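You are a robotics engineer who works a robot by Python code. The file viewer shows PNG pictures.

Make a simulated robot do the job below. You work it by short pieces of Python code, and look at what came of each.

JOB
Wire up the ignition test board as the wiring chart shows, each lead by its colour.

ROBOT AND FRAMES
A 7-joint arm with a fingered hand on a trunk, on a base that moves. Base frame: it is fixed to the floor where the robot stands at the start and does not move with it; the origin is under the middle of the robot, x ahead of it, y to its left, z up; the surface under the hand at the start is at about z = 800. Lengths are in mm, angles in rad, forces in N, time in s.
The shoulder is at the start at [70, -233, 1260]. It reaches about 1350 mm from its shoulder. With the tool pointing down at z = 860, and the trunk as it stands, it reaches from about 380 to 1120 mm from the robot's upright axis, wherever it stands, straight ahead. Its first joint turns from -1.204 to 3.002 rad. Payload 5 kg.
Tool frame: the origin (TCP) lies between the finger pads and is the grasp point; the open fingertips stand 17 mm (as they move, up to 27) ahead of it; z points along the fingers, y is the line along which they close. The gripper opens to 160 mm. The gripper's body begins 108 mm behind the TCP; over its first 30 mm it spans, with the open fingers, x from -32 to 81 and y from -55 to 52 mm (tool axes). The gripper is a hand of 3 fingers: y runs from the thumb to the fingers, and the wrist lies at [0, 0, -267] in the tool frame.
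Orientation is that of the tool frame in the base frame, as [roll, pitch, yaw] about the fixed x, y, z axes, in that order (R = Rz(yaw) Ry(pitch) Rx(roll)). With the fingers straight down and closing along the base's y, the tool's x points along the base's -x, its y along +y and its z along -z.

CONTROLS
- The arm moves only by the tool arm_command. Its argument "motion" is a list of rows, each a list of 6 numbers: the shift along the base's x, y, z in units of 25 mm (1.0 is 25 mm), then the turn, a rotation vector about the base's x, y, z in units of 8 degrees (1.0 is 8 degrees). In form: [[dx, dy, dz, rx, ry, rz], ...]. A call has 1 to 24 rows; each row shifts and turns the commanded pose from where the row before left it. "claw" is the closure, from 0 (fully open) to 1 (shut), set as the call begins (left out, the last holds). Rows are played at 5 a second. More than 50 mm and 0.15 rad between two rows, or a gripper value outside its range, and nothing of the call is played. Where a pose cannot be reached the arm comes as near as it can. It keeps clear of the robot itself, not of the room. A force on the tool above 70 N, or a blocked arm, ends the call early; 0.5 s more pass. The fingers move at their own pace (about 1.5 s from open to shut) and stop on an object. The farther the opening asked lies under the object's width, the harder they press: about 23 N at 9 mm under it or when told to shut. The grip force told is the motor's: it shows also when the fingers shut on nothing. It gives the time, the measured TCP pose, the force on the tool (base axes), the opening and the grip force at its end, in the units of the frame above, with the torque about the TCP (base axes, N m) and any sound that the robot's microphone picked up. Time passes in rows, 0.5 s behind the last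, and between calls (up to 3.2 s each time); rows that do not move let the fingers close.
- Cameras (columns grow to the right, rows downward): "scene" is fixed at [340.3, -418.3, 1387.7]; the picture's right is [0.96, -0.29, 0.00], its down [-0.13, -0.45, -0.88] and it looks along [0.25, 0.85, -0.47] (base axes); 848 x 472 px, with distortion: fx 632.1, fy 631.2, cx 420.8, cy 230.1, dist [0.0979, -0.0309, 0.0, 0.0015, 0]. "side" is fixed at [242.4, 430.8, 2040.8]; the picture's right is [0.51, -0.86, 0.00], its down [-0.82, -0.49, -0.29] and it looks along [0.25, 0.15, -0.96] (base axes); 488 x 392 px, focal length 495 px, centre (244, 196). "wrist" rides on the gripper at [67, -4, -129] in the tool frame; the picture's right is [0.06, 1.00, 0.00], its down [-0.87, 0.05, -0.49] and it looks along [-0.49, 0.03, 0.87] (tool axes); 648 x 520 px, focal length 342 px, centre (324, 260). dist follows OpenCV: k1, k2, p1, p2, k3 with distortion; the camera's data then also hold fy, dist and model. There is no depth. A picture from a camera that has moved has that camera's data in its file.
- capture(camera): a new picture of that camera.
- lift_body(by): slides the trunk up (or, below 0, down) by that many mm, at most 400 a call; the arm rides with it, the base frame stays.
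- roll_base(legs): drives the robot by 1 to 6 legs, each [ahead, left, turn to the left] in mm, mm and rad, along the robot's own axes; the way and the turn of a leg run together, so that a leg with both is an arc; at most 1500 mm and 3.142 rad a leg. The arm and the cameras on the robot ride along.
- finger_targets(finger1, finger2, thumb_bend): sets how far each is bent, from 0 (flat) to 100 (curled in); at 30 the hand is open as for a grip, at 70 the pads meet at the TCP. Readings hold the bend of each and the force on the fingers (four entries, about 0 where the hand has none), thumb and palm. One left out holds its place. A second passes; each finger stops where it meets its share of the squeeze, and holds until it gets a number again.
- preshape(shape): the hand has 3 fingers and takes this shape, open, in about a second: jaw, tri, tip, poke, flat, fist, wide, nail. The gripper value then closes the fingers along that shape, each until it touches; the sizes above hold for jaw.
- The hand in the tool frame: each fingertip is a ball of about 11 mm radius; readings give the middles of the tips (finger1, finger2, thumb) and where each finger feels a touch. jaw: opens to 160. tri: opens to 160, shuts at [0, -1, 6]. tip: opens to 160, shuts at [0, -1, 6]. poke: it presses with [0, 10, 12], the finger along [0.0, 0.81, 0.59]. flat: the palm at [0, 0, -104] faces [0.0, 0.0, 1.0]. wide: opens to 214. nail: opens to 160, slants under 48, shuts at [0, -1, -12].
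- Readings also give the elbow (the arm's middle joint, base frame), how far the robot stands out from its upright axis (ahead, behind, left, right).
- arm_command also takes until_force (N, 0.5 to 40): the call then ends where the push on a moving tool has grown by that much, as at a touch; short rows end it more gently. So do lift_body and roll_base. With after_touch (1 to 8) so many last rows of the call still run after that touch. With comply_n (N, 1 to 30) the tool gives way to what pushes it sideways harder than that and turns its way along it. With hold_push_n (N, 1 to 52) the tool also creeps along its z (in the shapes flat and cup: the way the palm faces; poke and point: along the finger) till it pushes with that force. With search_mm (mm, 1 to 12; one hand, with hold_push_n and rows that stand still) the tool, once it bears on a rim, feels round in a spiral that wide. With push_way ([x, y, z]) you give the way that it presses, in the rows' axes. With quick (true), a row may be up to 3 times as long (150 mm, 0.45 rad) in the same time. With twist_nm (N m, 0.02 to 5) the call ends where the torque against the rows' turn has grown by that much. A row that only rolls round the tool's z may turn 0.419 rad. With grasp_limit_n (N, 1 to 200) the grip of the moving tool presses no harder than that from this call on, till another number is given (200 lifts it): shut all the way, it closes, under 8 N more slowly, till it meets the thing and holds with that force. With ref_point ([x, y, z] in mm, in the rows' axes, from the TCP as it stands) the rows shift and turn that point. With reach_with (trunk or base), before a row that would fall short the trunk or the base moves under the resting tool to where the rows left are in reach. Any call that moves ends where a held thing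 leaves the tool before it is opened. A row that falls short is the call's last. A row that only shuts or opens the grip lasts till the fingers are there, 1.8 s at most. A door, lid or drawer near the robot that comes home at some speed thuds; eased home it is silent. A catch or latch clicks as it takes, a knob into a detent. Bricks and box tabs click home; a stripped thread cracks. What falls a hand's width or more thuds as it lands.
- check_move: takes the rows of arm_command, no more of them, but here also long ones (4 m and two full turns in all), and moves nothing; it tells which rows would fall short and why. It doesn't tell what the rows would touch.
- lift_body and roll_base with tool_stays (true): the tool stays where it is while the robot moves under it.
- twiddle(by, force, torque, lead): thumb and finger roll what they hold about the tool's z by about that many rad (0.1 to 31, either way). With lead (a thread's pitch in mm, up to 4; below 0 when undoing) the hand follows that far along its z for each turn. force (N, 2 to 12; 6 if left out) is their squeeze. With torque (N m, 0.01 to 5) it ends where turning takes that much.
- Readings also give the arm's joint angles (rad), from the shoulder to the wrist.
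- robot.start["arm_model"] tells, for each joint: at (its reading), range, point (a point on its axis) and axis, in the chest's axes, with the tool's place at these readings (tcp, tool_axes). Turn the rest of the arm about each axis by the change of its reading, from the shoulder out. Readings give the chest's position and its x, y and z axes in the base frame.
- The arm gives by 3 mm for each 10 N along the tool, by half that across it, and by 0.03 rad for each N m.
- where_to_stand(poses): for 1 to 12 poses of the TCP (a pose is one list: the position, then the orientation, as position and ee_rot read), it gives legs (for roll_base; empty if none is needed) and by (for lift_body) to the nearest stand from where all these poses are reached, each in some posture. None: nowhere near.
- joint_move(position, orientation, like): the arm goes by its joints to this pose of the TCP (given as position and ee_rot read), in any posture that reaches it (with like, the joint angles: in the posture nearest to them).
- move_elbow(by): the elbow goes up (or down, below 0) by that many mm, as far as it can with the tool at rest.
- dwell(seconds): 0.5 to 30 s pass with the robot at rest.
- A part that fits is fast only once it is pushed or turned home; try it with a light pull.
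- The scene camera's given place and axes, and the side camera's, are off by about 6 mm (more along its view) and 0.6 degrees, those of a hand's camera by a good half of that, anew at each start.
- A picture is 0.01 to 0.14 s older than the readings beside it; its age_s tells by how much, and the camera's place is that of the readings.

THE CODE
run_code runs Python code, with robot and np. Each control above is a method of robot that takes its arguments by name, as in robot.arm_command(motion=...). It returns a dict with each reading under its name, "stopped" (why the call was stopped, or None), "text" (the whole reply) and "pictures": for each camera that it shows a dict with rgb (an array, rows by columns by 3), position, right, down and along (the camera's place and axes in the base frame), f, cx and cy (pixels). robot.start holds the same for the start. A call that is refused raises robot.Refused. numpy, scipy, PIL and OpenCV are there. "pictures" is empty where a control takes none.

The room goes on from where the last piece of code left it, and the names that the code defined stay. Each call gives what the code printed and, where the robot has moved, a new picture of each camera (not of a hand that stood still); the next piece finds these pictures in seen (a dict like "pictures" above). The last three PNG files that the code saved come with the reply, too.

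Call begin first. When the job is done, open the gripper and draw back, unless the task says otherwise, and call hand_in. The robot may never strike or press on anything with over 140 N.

Request:
begin()

```text
The code runs in /workdir/runs/start0.
time: 0.0
position: [632.3, 284.6, 1118.0]
ee_rot: [3.141, -0.001, -3.141]
force: [-0.2, 0.1, -0.1]
wrist_torque: [0.01, -0.01, 0.0]
width: 159.9
grasp_force: 0.1
shape: jaw
bend: [30.0, 30.0, 30.0]
finger forces: [0.0, 0.1, 0.0, 0.1, 0.0, 0.0]
fingertips: [[15.2, 90.2, 6.5], [-15.1, 89.9, 7.3], [-0.3, -91.6, 5.0]]
joint angles: [2.136, -0.105, -1.78, 1.592, -1.285, 0.553, 1.717]
elbow: [540.9, -139.1, 1548.6]
trunk travel left (down, up): [-650.0, 290.0]
robot x, y, heading: [7.0, 2.6, 0.003]
stands out: [690.0, 280.0, 387.0, 310.0]
chest position: [6.4, -0.4, 1259.7]
chest axes: [[1.0, 0.0, -0.0044], [0.0, 1.0, 0.0005], [0.0044, -0.0005, 1.0]]
at 0 s; pictures: scene, wrist, side
```

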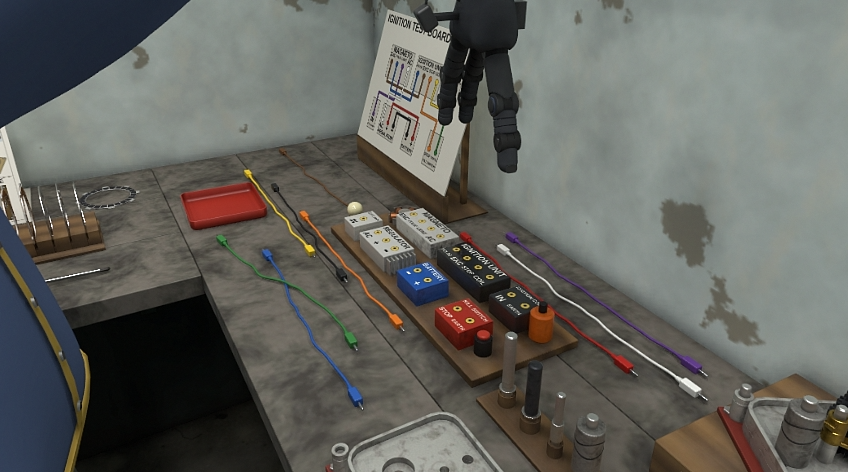

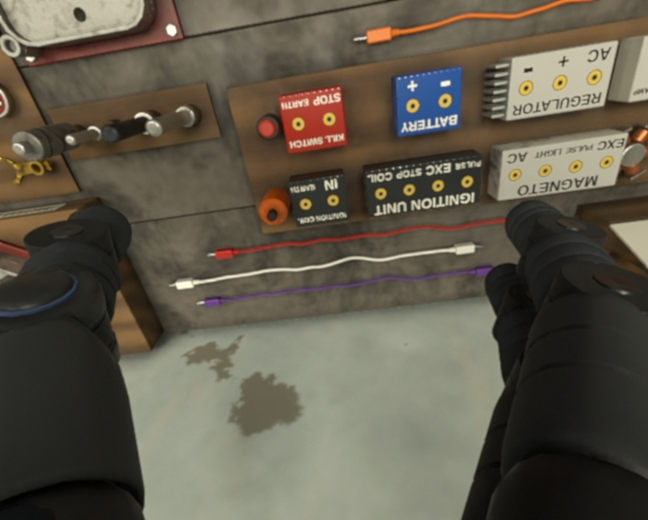

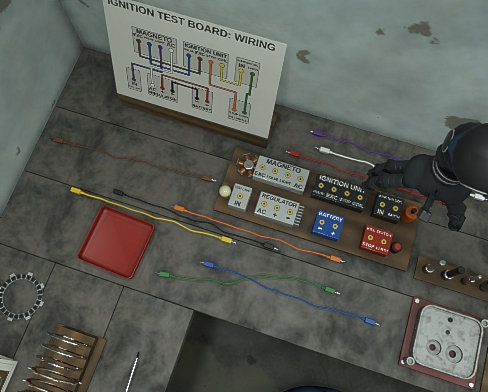

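```python
import cv2, json
from PIL import Image
s=robot.start
print(s.keys())
for k,v in s.items():
    if k not in('pictures','text'): print(k,v)
for k,p in s['pictures'].items():
    print(k,{a:(b if a!='rgb' else b.shape) for a,b in p.items()})
def crop(img,x0,y0,x1,y1,sc,name):
    c=img[y0:y1,x0:x1]
    c=cv2.resize(c,None,fx=sc,fy=sc,interpolation=cv2.INTER_CUBIC)
    Image.fromarray(c).save(name)
P=s['pictures']
crop(P['side']['rgb'],90,0,300,140,6,'a.png')
crop(P['side']['rgb'],30,110,430,340,4,'b.png')
crop(P['scene']['rgb'],160,130,740,420,3,'c.png')
```

```text
dict_keys(['stopped', 'text', 'time', 'position', 'ee_rot', 'force', 'wrist_torque', 'width', 'grasp_force', 'shape', 'bend', 'finger forces', 'fingertips', 'joint angles', 'elbow', 'trunk travel left (down, up)', 'robot x, y, heading', 'stands out', 'chest position', 'chest axes', 'pictures', 'arm_model'])
stopped None
time 0.0
position [632.3, 284.6, 1118.0]
ee_rot [3.141, -0.001, -3.141]
force [-0.2, 0.1, -0.1]
wrist_torque [0.01, -0.01, 0.0]
width 159.9
grasp_force 0.1
shape jaw
bend [30.0, 30.0, 30.0]
finger forces [0.0, 0.1, 0.0, 0.1, 0.0, 0.0]
fingertips [[15.2, 90.2, 6.5], [-15.1, 89.9, 7.3], [-0.3, -91.6, 5.0]]
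joint angles [2.136, -0.105, -1.78, 1.592, -1.285, 0.553, 1.717]
elbow [540.9, -139.1, 1548.6]
trunk travel left (down, up) [-650.0, 290.0]
robot x, y, heading [7.0, 2.6, 0.003]
stands out [690.0, 280.0, 387.0, 310.0]
chest position [6.4, -0.4, 1259.7]
chest axes [[1.0, 0.0, -0.0044], [0.0, 1.0, 0.0005], [0.0044, -0.0005, 1.0]]
arm_model {'at': [2.13663, -0.10437, -1.78024, 1.59174, -1.28439, 0.55327, 1.71688], 'range': [[-1.15192, 2.96706], [-0.40143, 2.56563], [-2.56563, 2.56563], [0.03491, 2.51327], [-1.46608, 1.46608], [-2.00713, 2.00713], [-3.00197, 3.00197]], 'point': [[64.4, -144.7, 0.9], [64.4, -232.6, 0.9], [205.5, -215.0, 91.4], [535.6, -137.3, 293.7], [570.9, 279.0, 211.3], [620.6, 286.1, 131.5], [621.0, 286.0, 76.5]], 'axis': [[0.0, -1.0, 0.0005], [0.5398, -0.0004, -0.8418], [0.8372, 0.1044, 0.5368], [-0.5462, 0.2071, 0.8116], [0.8376, 0.1247, 0.5319], [-0.1458, 0.9893, -0.0025], [0.0079, -0.0013, -1.0]], 'slides': [False, False, False, False, False, False, False], 'tcp': [622.7, 285.7, -135.2], 'tool_axes': [[-1.0, -0.0003, -0.0079], [-0.0003, 1.0, -0.0013], [0.0079, -0.0013, -1.0]]}
scene {'position': array([ 340.3, -418.3, 1387.7]), 'right': array([ 0.9575, -0.2884,  0.    ]), 'down': array([-0.1348, -0.4477, -0.884 ]), 'along': array([ 0.2549,  0.8464, -0.4675]), 'f': 632.1, 'cx': 420.8, 'cy': 230.1, 'fy': 631.2, 'dist': array([ 0.0979, -0.0309,  0.    ,  0.0015,  0.    ]), 'model': 'radial', 'age_s': 0.064, 'rgb': (472, 848, 3)}
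wrist {'position': array([ 566.3,  278.7, 1248.4]), 'right': array([-6.20e-02,  9.98e-01, -2.00e-04]), 'down': array([0.8696, 0.0541, 0.4907]), 'along': array([ 0.4898,  0.0302, -0.8713]), 'f': 342.2, 'cx': 324.0, 'cy': 260.0, 'age_s': 0.071, 'rgb': (520, 648, 3)}
side {'position': array([ 242.4,  430.8, 2040.8]), 'right': array([ 0.5076, -0.8616,  0.    ]), 'down': array([-0.8243, -0.4856, -0.2912]), 'along': array([ 0.2509,  0.1478, -0.9567]), 'f': 494.6, 'cx': 244.0, 'cy': 196.0, 'age_s': 0.08, 'rgb': (392, 488, 3)}
at 0 s; pictures: a.png, b.png, c.png
```

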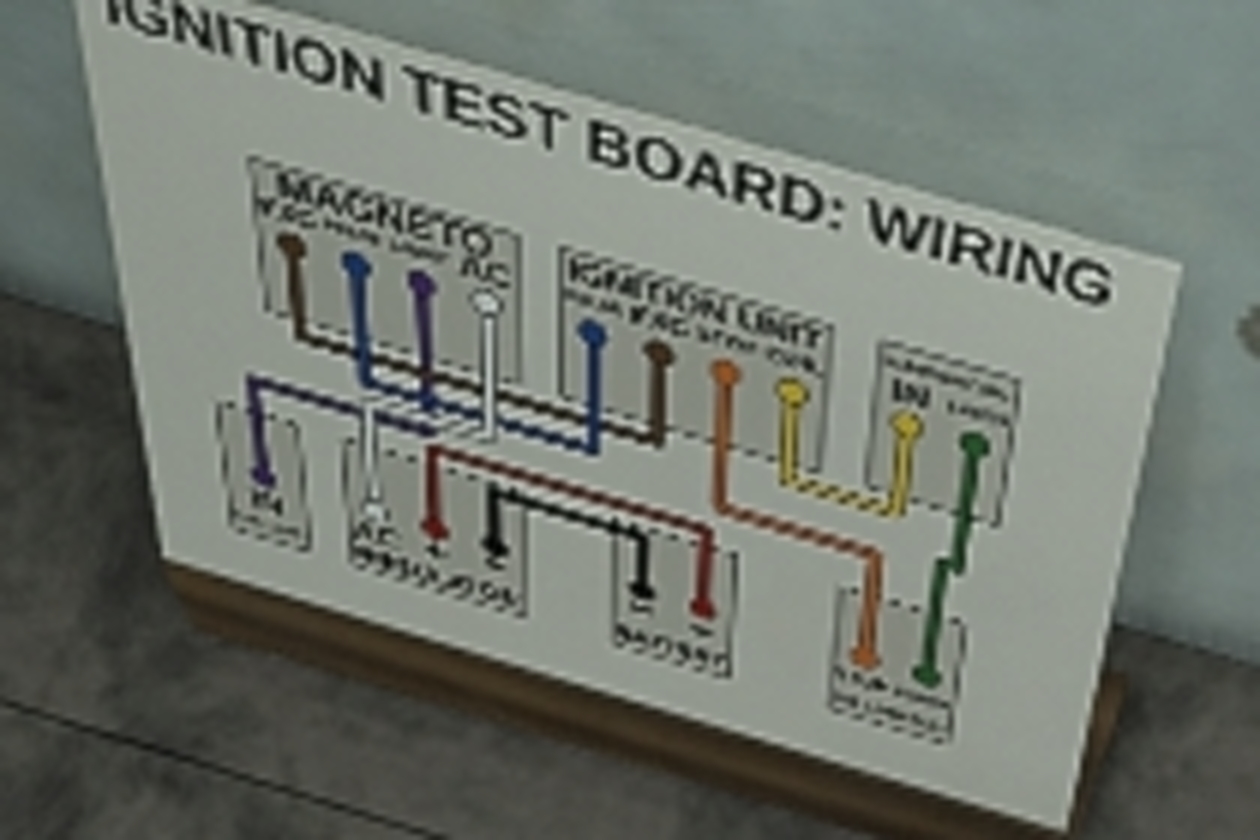

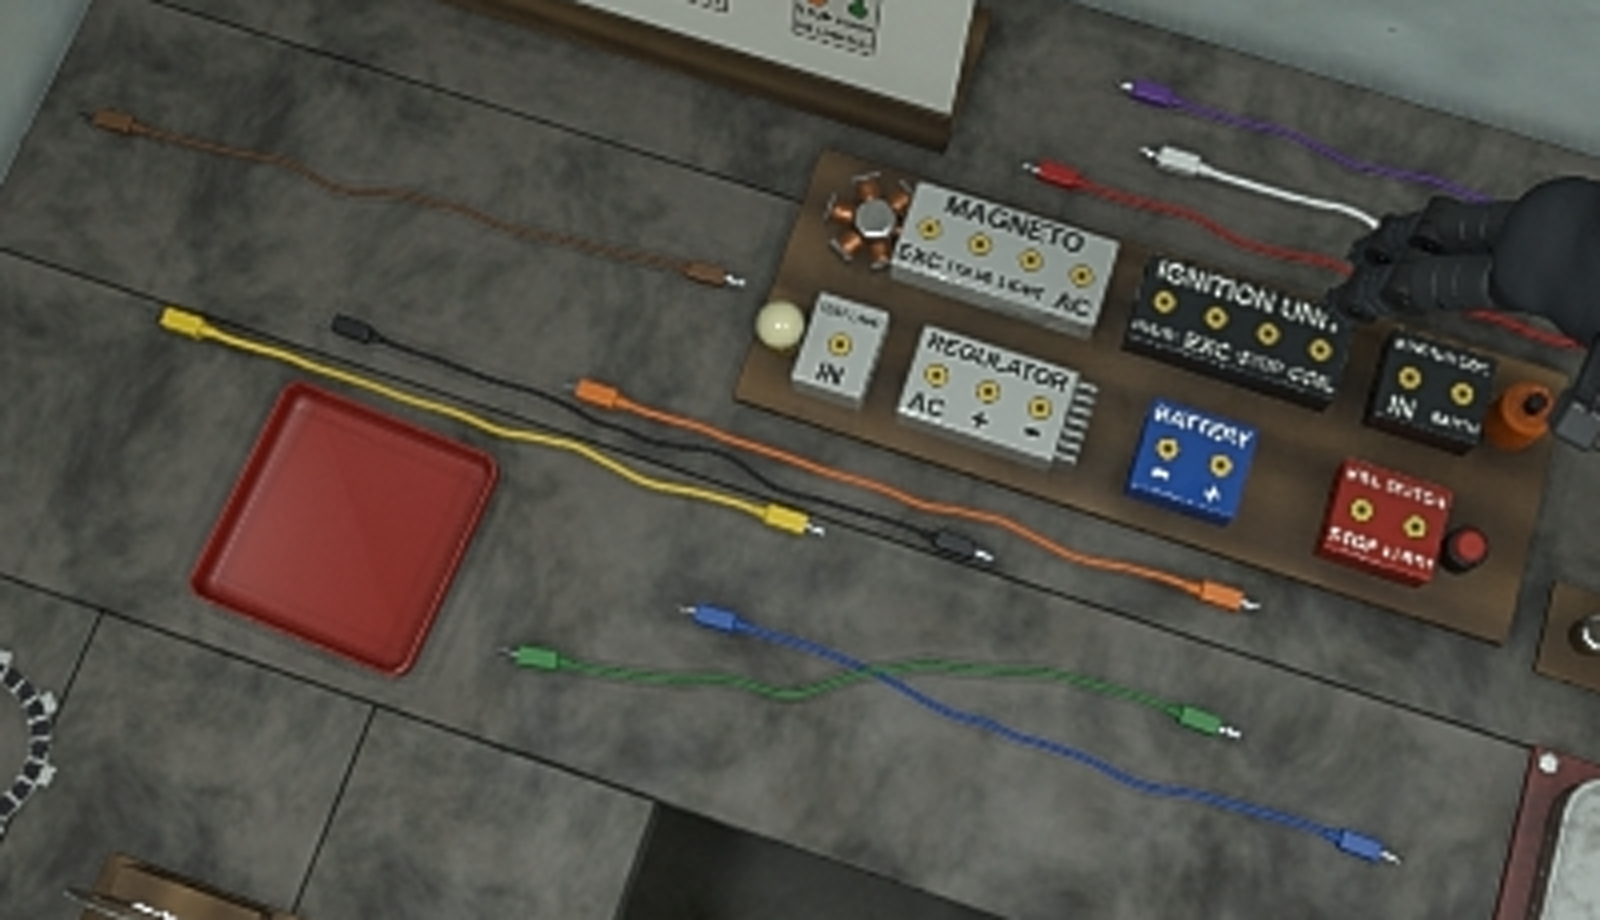

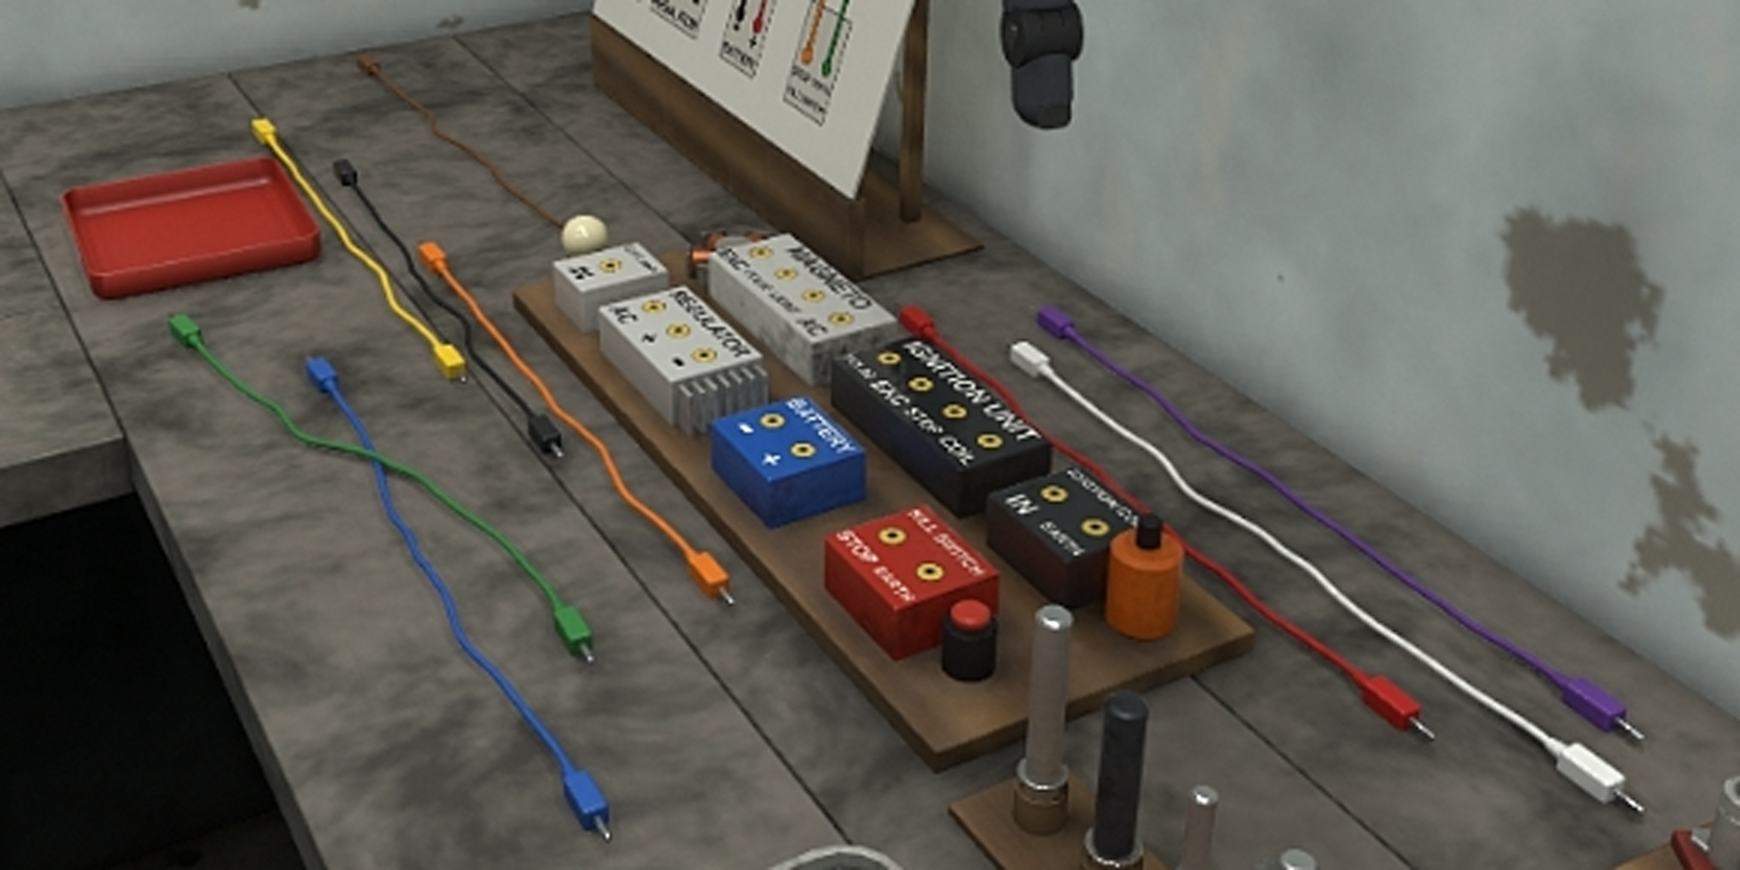

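```python
from scipy.spatial.transform import Rotation as Rot
np.set_printoptions(precision=1,suppress=True,linewidth=150)
def ray(p,u,v):
    fx=p['f']; fy=p.get('fy',fx)
    if 'dist' in p:
        K=np.array([[fx,0,p['cx']],[0,fy,p['cy']],[0,0,1.]])
        x,y=cv2.undistortPoints(np.array([[[u,v]]],float),K,np.array(p['dist'],float))[0,0]
    else: x,y=(u-p['cx'])/fx,(v-p['cy'])/fy
    d=np.array(p['along'])+x*np.array(p['right'])+y*np.array(p['down'])
    return np.array(p['position'],float),d/np.linalg.norm(d)
def onz(p,u,v,z):
    o,d=ray(p,u,v); return o+d*(z-o[2])/d[2]
def proj(p,X):
    X=np.atleast_2d(X)-np.array(p['position'])
    c=np.stack([X@p['right'],X@p['down'],X@p['along']],1)
    x=c[:,0]/c[:,2]; y=c[:,1]/c[:,2]
    if 'dist' in p:
        k1,k2,p1,p2,k3=p['dist']; r2=x*x+y*y; f=1+k1*r2+k2*r2*r2+k3*r2**3
        x,y=x*f+2*p1*x*y+p2*(r2+2*x*x), y*f+p1*(r2+2*y*y)+2*p2*x*y
    return np.stack([x*p['f']+p['cx'],y*p.get('fy',p['f'])+p['cy']],1)
def tri(obs):
    A=np.zeros((3,3));b=np.zeros(3);rs=[]
    for p,u,v in obs:
        o,d=ray(p,u,v);M=np.eye(3)-np.outer(d,d);A+=M;b+=M@o;rs.append((o,M))
    X=np.linalg.solve(A,b)
    return X,[round(float(np.linalg.norm(M@(X-o))),1) for o,M in rs]
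def sb(x,y): return (P['side'],30+(x+.5)/4-.5,110+(y+.5)/4-.5)
def sc_(x,y): return (P['scene'],160+(x+.5)/3-.5,130+(y+.5)/3-.5)
pts={'magEXC':((930,229),(760,252)),'magAC':((1081,274),(841,319)),'ignPULSE':((1164,301),(889,358)),'ignCOIL':((1320,349),(989,441)),
'coilIN':((1409,377),(1054,493)),'coilE':((1462,393),(1095,527)),'lamp':((840,344),(609,265)),'regAC':((936,375),(653,307)),'reg-':((1039,407),(704,355)),
'bat-':((1167,448),(771,420)),'bat+':((1220,465),(802,450)),'kSTOP':((1361,510),(891,535)),'kE':((1415,526),(930,572)),
'brownL':((113,122),(368,65)),'yelL':((181,321),(262,130)),'yelR':((786,518),(449,360)),'blkL':((352,328),(344,171)),'blkR':((956,545),(544,433)),
'orL':((596,393),(431,254)),'orR':((1222,596),(708,572)),'grL':((537,658),(184,329)),'grR':((1202,720),(573,628)),'blL':((714,616),(321,373)),'blR':((1359,846),(586,798)),
'redL':((1059,174),(916,320)),'whL':((1180,160),(1028,358)),'puL':((1153,94),(1054,321))}
for k,(a,b) in pts.items(): print(k,*tri([sb(*a),sc_(*b)]))
for k,b in {'redR':(1391,702),'whR':(1590,772),'puR':(1595,703),'wall1':(1000,250),'wall2':(1735,720)}.items(): print(k,onz(*sc_(*b),806))
for k,b in {'brownR':(705,273),'wall1':(1080,0),'wall2':(1600,155),'lw':(0,185),'lw2':(90,5),'edge':(655,800),'edge2':(1060,918),'edge3':(620,918),'chart':(945,148),'chart2':(450,0)}.items(): print(k,onz(*sb(*b),803))
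```

```text
magEXC [639.4 613.6 856.3] [3.8, 3.8]
magAC [661.5 516.5 855.2] [4.2, 4.2]
ignPULSE [672.3 462.8 856. ] [4.0, 4.0]
ignCOIL [693.3 364.2 856.1] [4.4, 4.4]
coilIN [705.2 308.4 856.6] [4.1, 4.1]
coilE [712.4 275.6 856.4] [4.3, 4.3]
lamp [544.5 623.9 855.8] [3.9, 3.9]
regAC [557.8 562.2 855.5] [3.7, 3.7]
reg- [572.2 496.9 855.5] [3.7, 3.7]
bat- [588.7 416.4 856.5] [4.0, 4.0]
bat+ [595.8 383.4 856.2] [4.0, 4.0]
kSTOP [614.1 296.5 857. ] [4.1, 4.1]
kE [622.  263.7 856.2] [4.2, 4.2]
brownL [ 443.4 1130.5  813.7] [2.2, 2.2]
yelL [ 351.7 1007.2  815. ] [3.3, 3.3]
yelR [438.9 600.9 817.3] [3.7, 3.7]
blkL [404.2 908.5 815.9] [3.1, 3.1]
blkR [478.3 500.2 817.9] [3.4, 3.4]
orL [447.1 747.9 818. ] [3.4, 3.4]
orR [533.4 342.1 819.9] [3.9, 3.9]
grL [286.7 687.7 816.9] [2.7, 2.7]
grR [459.6 317.3 819.7] [3.9, 3.9]
blL [363.5 607.3 817.1] [3.4, 3.4]
blR [442.  201.5 818.9] [3.2, 3.2]
redL [728.3 565.3 818.9] [4.5, 4.5]
whL [777.4 501.2 818.5] [5.0, 5.0]
puL [810.7 538.9 819.1] [4.5, 4.5]
redR [812.4 172.4 806. ]
whR [868.9 108.2 806. ]
puR [901.2 146.9 806. ]
wall1 [822.5 664.4 806. ]
wall2 [953.4 120.4 806. ]
brownR [559.  734.4 803. ]
wall1 [860.  616.2 803. ]
wall2 [936.5 259.1 803. ]
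lw [ 372.1 1174.5  803. ]
lw2 [ 509.8 1203.1  803. ]
edge [254.  581.3 803. ]
edge2 [318.9 334.6 803. ]
edge3 [184.6 562.4 803. ]
chart [717.  641.9 803. ]
chart2 [639.1 991.1 803. ]
at 0 s; pictures: none, as the robot has not moved
```

```python
import time,datetime
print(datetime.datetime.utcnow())
last=s
def show(r,keys=('stopped','position','ee_rot','force','width','grasp_force','bend','fingertips','finger forces')):
    print({k:r.get(k) for k in keys})
ims=[]
for sh in ['tip','nail','tri']:
    r=robot.preshape(shape=sh); print(sh); show(r)
    for c in [0.7,0.85,0.92,1.0]:
        r=robot.arm_command(motion=[[0]*6]*2,claw=c); show(r,('width','grasp_force','bend','fingertips'))
        if c==0.92:
            ims.append(np.hstack([r['pictures']['wrist']['rgb'],cv2.resize(r['pictures']['scene']['rgb'][0:200,380:580],(520,520),interpolation=cv2.INTER_CUBIC)]))
    r=robot.arm_command(motion=[[0]*6]*2,claw=0.5)
print(r['text'])
Image.fromarray(np.vstack(ims)).save('a.png')
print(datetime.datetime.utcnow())
```

```text
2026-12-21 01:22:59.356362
tip
{'stopped': None, 'position': [632.6, 284.3, 1118.0], 'ee_rot': [3.141, -0.001, -3.141], 'force': [0.1, -0.4, -0.1], 'width': 159.9, 'grasp_force': 0.0, 'bend': [30.0, 30.0, 30.0], 'fingertips': [[15.2, 90.2, 6.5], [-15.1, 89.9, 7.3], [-0.3, -91.6, 5.0]], 'finger forces': [0.0, 0.0, 0.0, 0.0, 0.0, 0.1]}
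{'width': 47.7, 'grasp_force': 0.1, 'bend': [58.0, 58.0, 58.0], 'fingertips': [[14.9, 34.1, 6.4], [-15.5, 34.7, 5.9], [-1.0, -35.6, 4.3]]}
{'width': 24.6, 'grasp_force': 0.0, 'bend': [64.0, 64.0, 64.0], 'fingertips': [[15.0, 22.8, 6.7], [-15.3, 23.4, 6.5], [0.5, -23.9, 5.0]]}
{'width': 11.7, 'grasp_force': 0.1, 'bend': [69.0, 69.0, 67.0], 'fingertips': [[15.1, 13.9, 5.0], [-14.4, 14.2, 4.3], [-0.5, -15.0, 3.4]]}
Traceback (most recent call last):
  File "code3", line 13, in <module>
    ims.append(np.hstack([r['pictures']['wrist']['rgb'],cv2.resize(r['pictures']['scene']['rgb'][0:200,380:580],(520,520),interpolation=cv2.INTER_CUBIC)]))
                          ~~~~~~~~~~~~~^^^^^^^^^
KeyError: 'wrist'
at 7 s; pictures: scene, wrist, side
```

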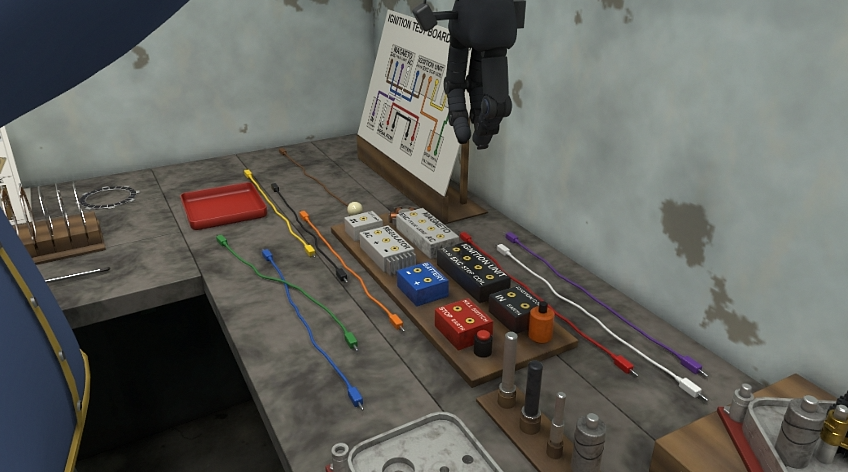

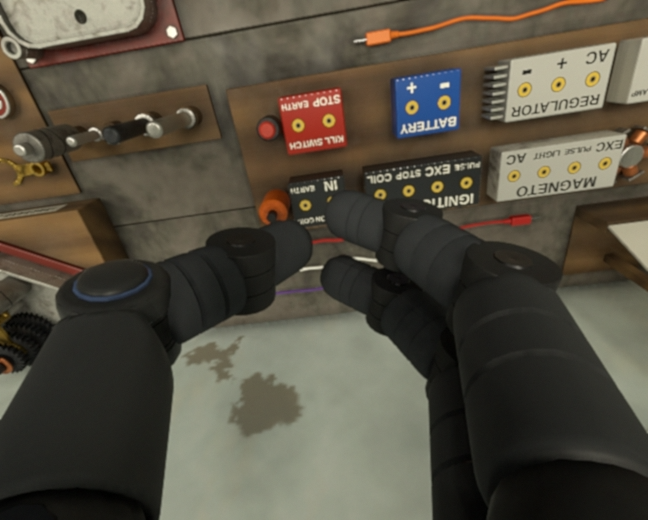

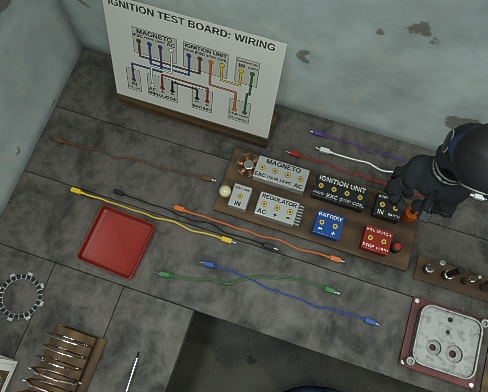

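```python
def cap(c='wrist'): return robot.capture(camera=c)['pictures'][c]
ims=[]
for sh in ['tip','nail','tri']:
    r=robot.preshape(shape=sh); print(sh); show(r,('width','grasp_force','bend','fingertips'))
    for c in [0.7,0.8,0.85,0.92,1.0]:
        r=robot.arm_command(motion=[[0]*6]*4,claw=c); show(r,('width','grasp_force','bend','fingertips'))
        if c==0.92:
            ims.append(np.hstack([cap()['rgb'],cv2.resize(cap('scene')['rgb'][0:200,380:580],(520,520),interpolation=cv2.INTER_CUBIC)]))
    r=robot.arm_command(motion=[[0]*6]*2,claw=0.5)
print(r['text'])
Image.fromarray(np.vstack(ims)).save('a.png')
```

```text
tip
{'width': 107.1, 'grasp_force': 0.2, 'bend': [42.0, 42.0, 45.0], 'fingertips': [[15.6, 66.5, 7.5], [-15.1, 66.3, 7.4], [0.2, -67.2, 4.8]]}
{'width': 47.7, 'grasp_force': 0.0, 'bend': [58.0, 58.0, 58.0], 'fingertips': [[14.6, 34.1, 6.5], [-14.0, 34.4, 5.6], [0.0, -36.5, 5.2]]}
{'width': 33.0, 'grasp_force': 0.1, 'bend': [62.0, 62.0, 62.0], 'fingertips': [[14.5, 26.6, 6.3], [-15.1, 27.0, 5.9], [0.2, -27.0, 5.3]]}
{'width': 24.7, 'grasp_force': 0.1, 'bend': [64.0, 64.0, 64.0], 'fingertips': [[15.0, 22.2, 6.2], [-14.9, 22.1, 6.5], [0.0, -24.3, 4.0]]}
{'width': 12.9, 'grasp_force': 0.1, 'bend': [67.0, 67.0, 66.0], 'fingertips': [[15.0, 15.4, 6.0], [-15.1, 16.2, 5.4], [0.0, -18.8, 4.8]]}
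{'width': 0.0, 'grasp_force': 22.7, 'bend': [72.0, 72.0, 71.0], 'fingertips': [[15.7, 4.3, 5.1], [-15.5, 4.0, 4.6], [0.3, -5.4, 2.8]]}
nail
{'width': 159.9, 'grasp_force': 0.1, 'bend': [30.0, 30.0, 31.0], 'fingertips': [[14.9, 89.6, 7.2], [-14.7, 90.0, 6.6], [0.2, -90.8, 5.7]]}
{'width': 48.7, 'grasp_force': 0.1, 'bend': [62.0, 62.0, 46.0], 'fingertips': [[15.4, 34.0, -12.6], [-14.7, 34.1, -11.6], [-0.7, -35.5, -13.3]]}
{'width': 31.7, 'grasp_force': 0.1, 'bend': [67.0, 67.0, 52.0], 'fingertips': [[15.1, 26.0, -11.9], [-15.0, 26.4, -12.1], [0.6, -27.6, -12.8]]}
{'width': 23.2, 'grasp_force': 0.1, 'bend': [70.0, 70.0, 55.0], 'fingertips': [[14.6, 21.9, -11.9], [-14.3, 22.2, -12.5], [-0.5, -23.3, -13.5]]}
{'width': 12.4, 'grasp_force': 0.1, 'bend': [72.0, 72.0, 58.0], 'fingertips': [[14.9, 17.0, -12.0], [-15.1, 17.5, -11.0], [0.2, -18.2, -12.9]]}
{'width': 0.2, 'grasp_force': 22.8, 'bend': [77.0, 77.0, 86.0], 'fingertips': [[14.5, 4.2, -13.6], [-14.7, 4.4, -13.3], [0.3, -6.4, -15.4]]}
tri
{'width': 159.6, 'grasp_force': 0.1, 'bend': [31.0, 31.0, 32.0], 'fingertips': [[14.4, 89.1, 7.1], [-15.0, 88.8, 7.2], [0.3, -90.0, 6.1]]}
{'width': 47.4, 'grasp_force': 0.1, 'bend': [58.0, 58.0, 58.0], 'fingertips': [[15.5, 34.4, 5.7], [-15.1, 34.4, 6.3], [0.8, -35.7, 4.9]]}
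{'width': 31.4, 'grasp_force': 0.0, 'bend': [62.0, 62.0, 62.0], 'fingertips': [[14.9, 26.1, 6.8], [-15.4, 26.8, 5.8], [0.0, -28.2, 4.2]]}
{'width': 23.6, 'grasp_force': 0.0, 'bend': [64.0, 64.0, 64.0], 'fingertips': [[15.4, 21.9, 7.0], [-15.5, 21.2, 6.2], [1.0, -24.0, 5.3]]}
{'width': 11.8, 'grasp_force': 0.0, 'bend': [67.0, 67.0, 67.0], 'fingertips': [[15.0, 17.1, 6.5], [-16.0, 15.9, 6.2], [0.2, -17.7, 5.5]]}
{'width': 0.0, 'grasp_force': 23.1, 'bend': [72.0, 72.0, 70.0], 'fingertips': [[15.6, 3.9, 5.7], [-15.5, 4.7, 4.8], [-0.4, -4.2, 3.0]]}
time: 40.9
position: [630.8, 284.7, 1118.9]
ee_rot: [3.141, -0.001, -3.141]
force: [-0.4, 0.7, 0.6]
mean force: [0.08, -0.09, 0.02]
wrist_torque: [-0.01, 0.0, -0.02]
width: 79.5
grasp_force: 0.1
shape: tri
bend: [50.0, 50.0, 50.0]
finger forces: [0.0, 0.1, 0.1, 0.0, 0.1, 0.0]
fingertips: [[14.9, 49.6, 7.0], [-15.2, 50.1, 7.2], [-0.4, -52.3, 5.4]]
joint angles: [2.136, -0.103, -1.778, 1.593, -1.285, 0.555, 1.719]
elbow: [542.0, -138.7, 1551.8]
joints allow a turn about the tool's z of: [1.222, -3.491]
trunk travel left (down, up): [-650.0, 290.0]
robot x, y, heading: [7.0, 2.6, 0.003]
stands out: [689.0, 280.0, 371.0, 310.0]
chest position: [6.4, -0.4, 1259.7]
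chest axes: [[1.0, 0.0, -0.0044], [0.0, 1.0, 0.0005], [0.0044, -0.0005, 1.0]]
at 41 s; pictures: scene, wrist, side, a.png
```

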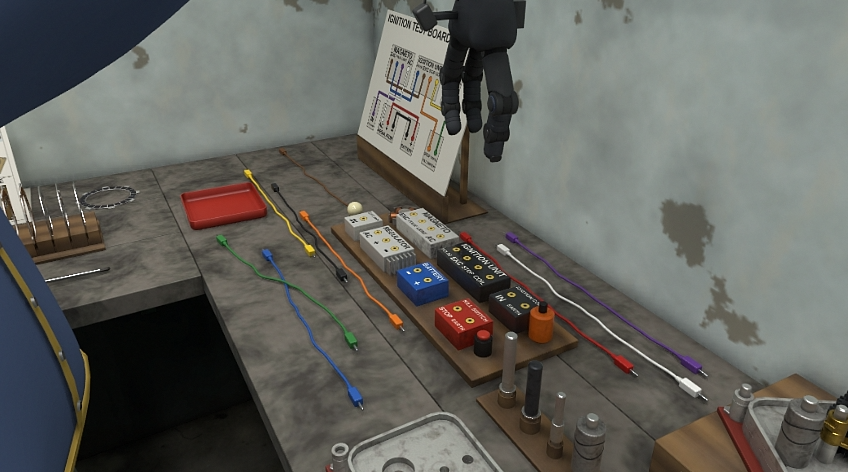

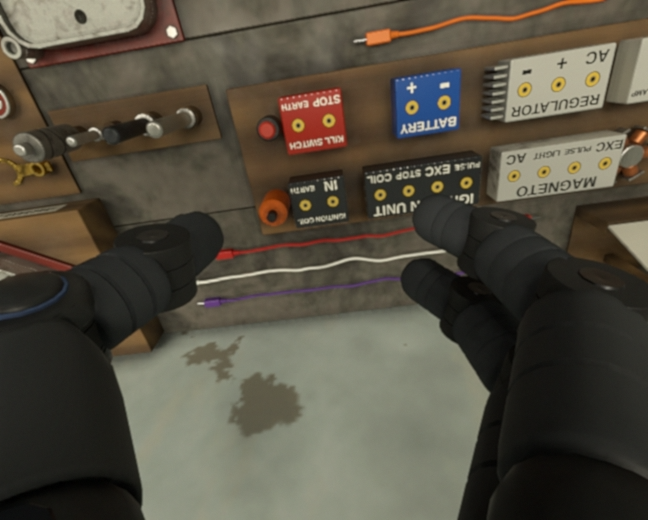

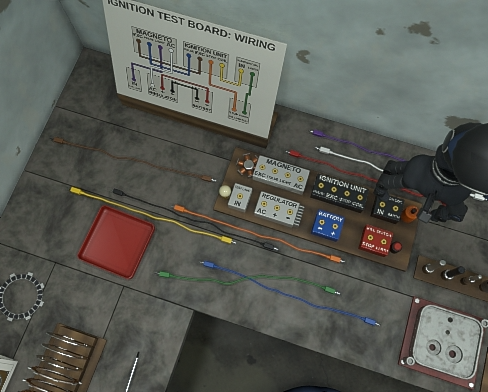

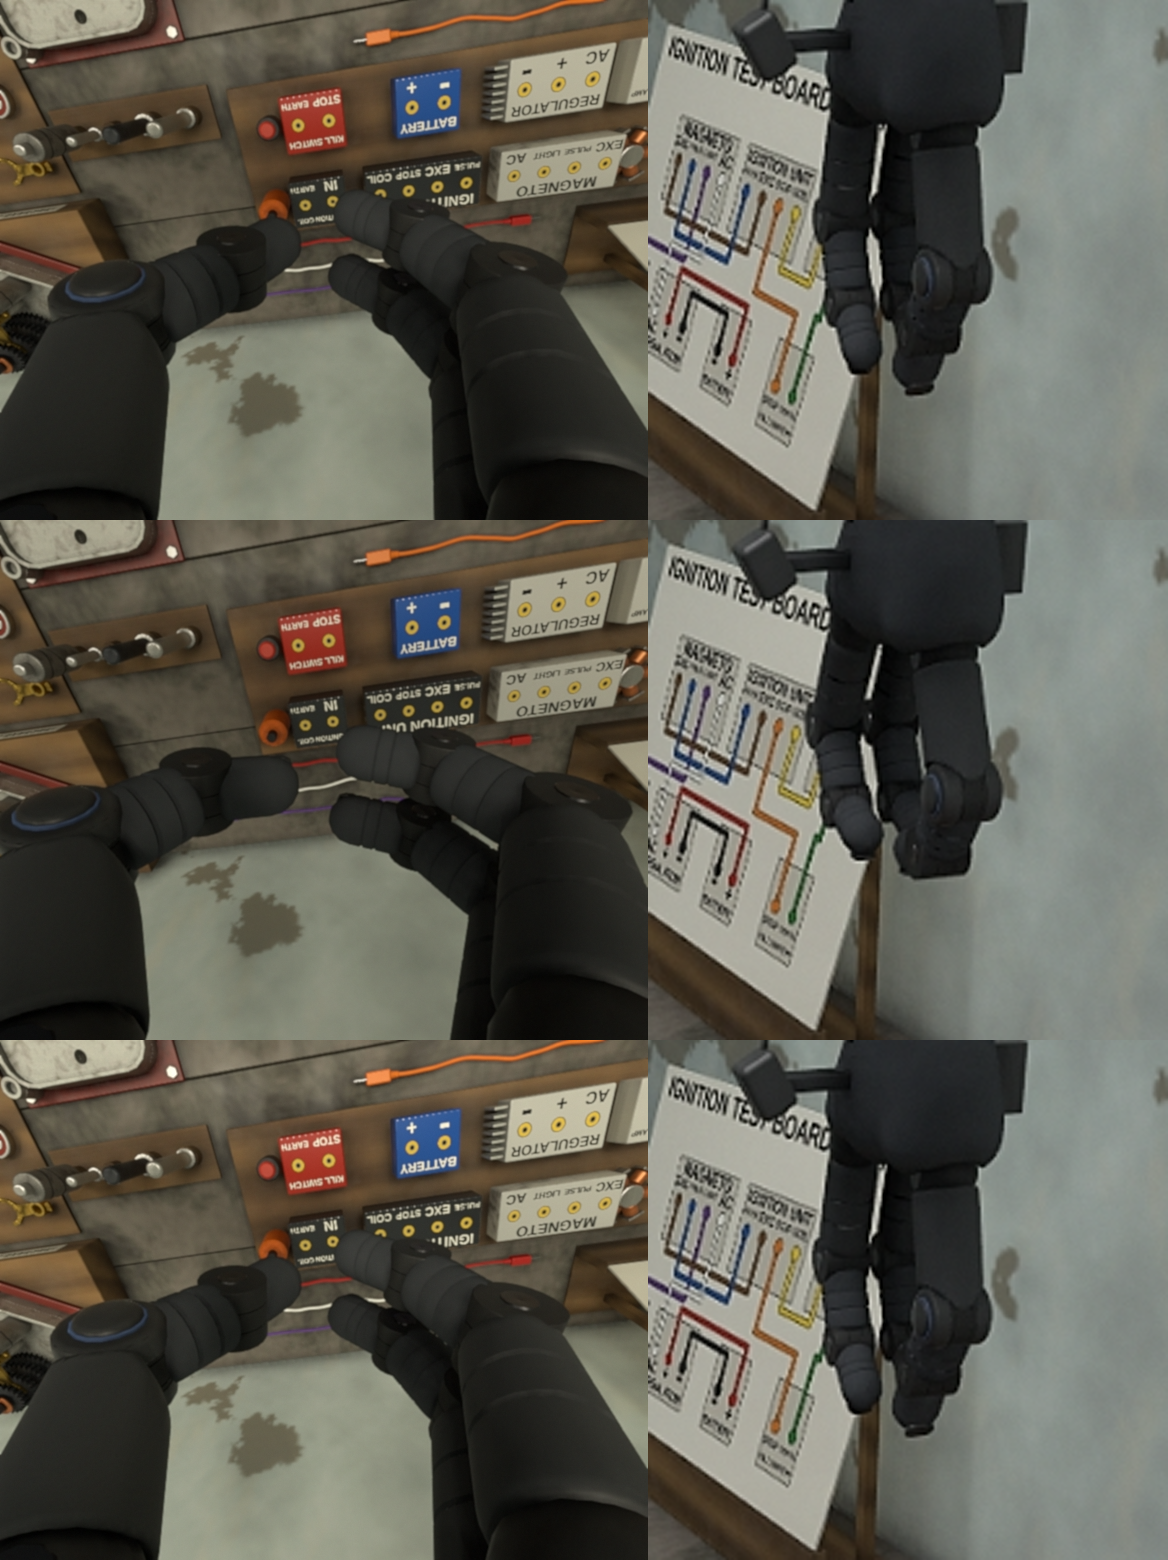

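```python
PHI=np.radians(12.3)
U=np.array([np.cos(PHI),np.sin(PHI),0]);V=np.array([-np.sin(PHI),np.cos(PHI),0]);Z=np.array([0,0,1.])
B=np.stack([U,V,Z],1)
def W(u,v,z): return B@np.array([u,v,z],float)
def toB(X): return np.asarray(X)@B
S={'r':r}
def upd(r): S['r']=r; return r
def pose(r=None):
    r=r or S['r']; return np.array(r['position'],float),Rot.from_euler('xyz',r['ee_rot']).as_matrix()
def cmd(**k): return upd(robot.arm_command(**k))
def rows_to(p0,R0,p1,R1,step=40,ast=0.13,nmin=1):
    dp=p1-p0; rv=Rot.from_matrix(R1@R0.T).as_rotvec()
    n=max(nmin,int(np.ceil(np.linalg.norm(dp)/step)),int(np.ceil(np.linalg.norm(rv)/ast)))
    return [list(map(float,np.r_[dp/25/n,np.degrees(rv)/8/n]))]*n
def perr(p1,R1):
    p,R=pose(); return np.linalg.norm(p-p1),np.degrees(Rot.from_matrix(R1@R.T).magnitude())
def goto(p1,R1=None,step=40,ast=0.13,fix=0,**k):
    p0,R0=pose(); p1=np.array(p1,float)
    if R1 is None: R1=R0
    rows=rows_to(p0,R0,p1,R1,step,ast)
    for i in range(0,len(rows),24):
        r=cmd(motion=rows[i:i+24],**k)
        if r['stopped']: print('STOP',r['stopped']); return r
    for i in range(fix):
        e=perr(p1,R1)
        if e[0]<0.6 and e[1]<0.5: break
        r=cmd(motion=rows_to(*pose(),p1,R1,step,ast),**k)
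    e=perr(p1,R1)
    if e[0]>4 or e[1]>2: print('pose error',e)
    return r
def Rtool(head,tilt=0,roll=0):
    # head: bench heading (deg) of tool x when pointing down; tilt>0: z leans towards the tool-x (camera) side
    h=np.radians(head)+PHI; x=np.array([np.cos(h),np.sin(h),0]); z=-Z; y=np.cross(z,x)
    R=np.stack([x,y,z],1)
    return R@Rot.from_euler('y',tilt,degrees=True).as_matrix()@Rot.from_euler('x',roll,degrees=True).as_matrix()
def st():
    r=S['r'];p,R=pose();print('tcpB',toB(p),'zB',np.round(toB(R[:,2]),2).tolist(),'xB',np.round(toB(R[:,0]),2).tolist(),'F',r['force'],'w',r['width'],'g',r['grasp_force'],'q',r['joint angles'],'elb',toB(r['elbow']),r['stopped'])
VIEWS=[]
def view(keep=True):
    r=robot.capture(camera='wrist'); p=r['pictures']['wrist']
    if 'position' in r: upd(r)
    p['pose']=pose()
    if keep: VIEWS.append(p)
    return p
def save(img,name='a.png',sc=1):
    if sc!=1: img=cv2.resize(img,None,fx=sc,fy=sc,interpolation=cv2.INTER_CUBIC)
    Image.fromarray(img).save(name)
upd(robot.preshape(shape='jaw'))
goto(W(680,220,960),Rtool(180,10)); st()
a=view(); print(robot.capture(camera='wrist').keys())
goto(W(680,400,960),Rtool(180,10)); st()
b=view()
goto(W(560,300,880),Rtool(180,0)); st()
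c=view()
save(a['rgb'],'a.png',2);save(b['rgb'],'b.png',2);save(c['rgb'],'c.png',2)
```

```text
tcpB [681.5 221.  959.1] zB [-0.17, 0.0, -0.99] xB [-0.99, 0.0, 0.17] F [0.5, 0.6, -0.2] w 160.0 g 0.1 q [1.97, -0.302, -1.953, 1.388, -1.152, 0.632, 1.501] elb [ 541.1 -150.2 1452.7] None
dict_keys(['stopped', 'text', 'taken', 'pictures'])
pose error (np.float64(106.04552259579629), np.float64(0.31536199317769026))
tcpB [679.6 294.  961.6] zB [-0.17, 0.0, -0.99] xB [-0.99, -0.0, 0.17] F [0.0, 0.4, 0.3] w 160.0 g 0.0 q [1.806, -0.407, -1.744, 1.162, -1.447, 0.468, 1.342] elb [ 548.3  -96.3 1368. ] None
tcpB [561.3 300.5 879.1] zB [0.0, 0.0, -1.0] xB [-1.0, 0.0, -0.0] F [-0.2, -0.6, -0.4] w 160.0 g 0.1 q [1.829, -0.391, -1.833, 1.602, -1.203, 0.222, 1.794] elb [ 548.2 -103.7 1386. ] None
at 47 s; pictures: scene, wrist, side, a.png, b.png, c.png
```

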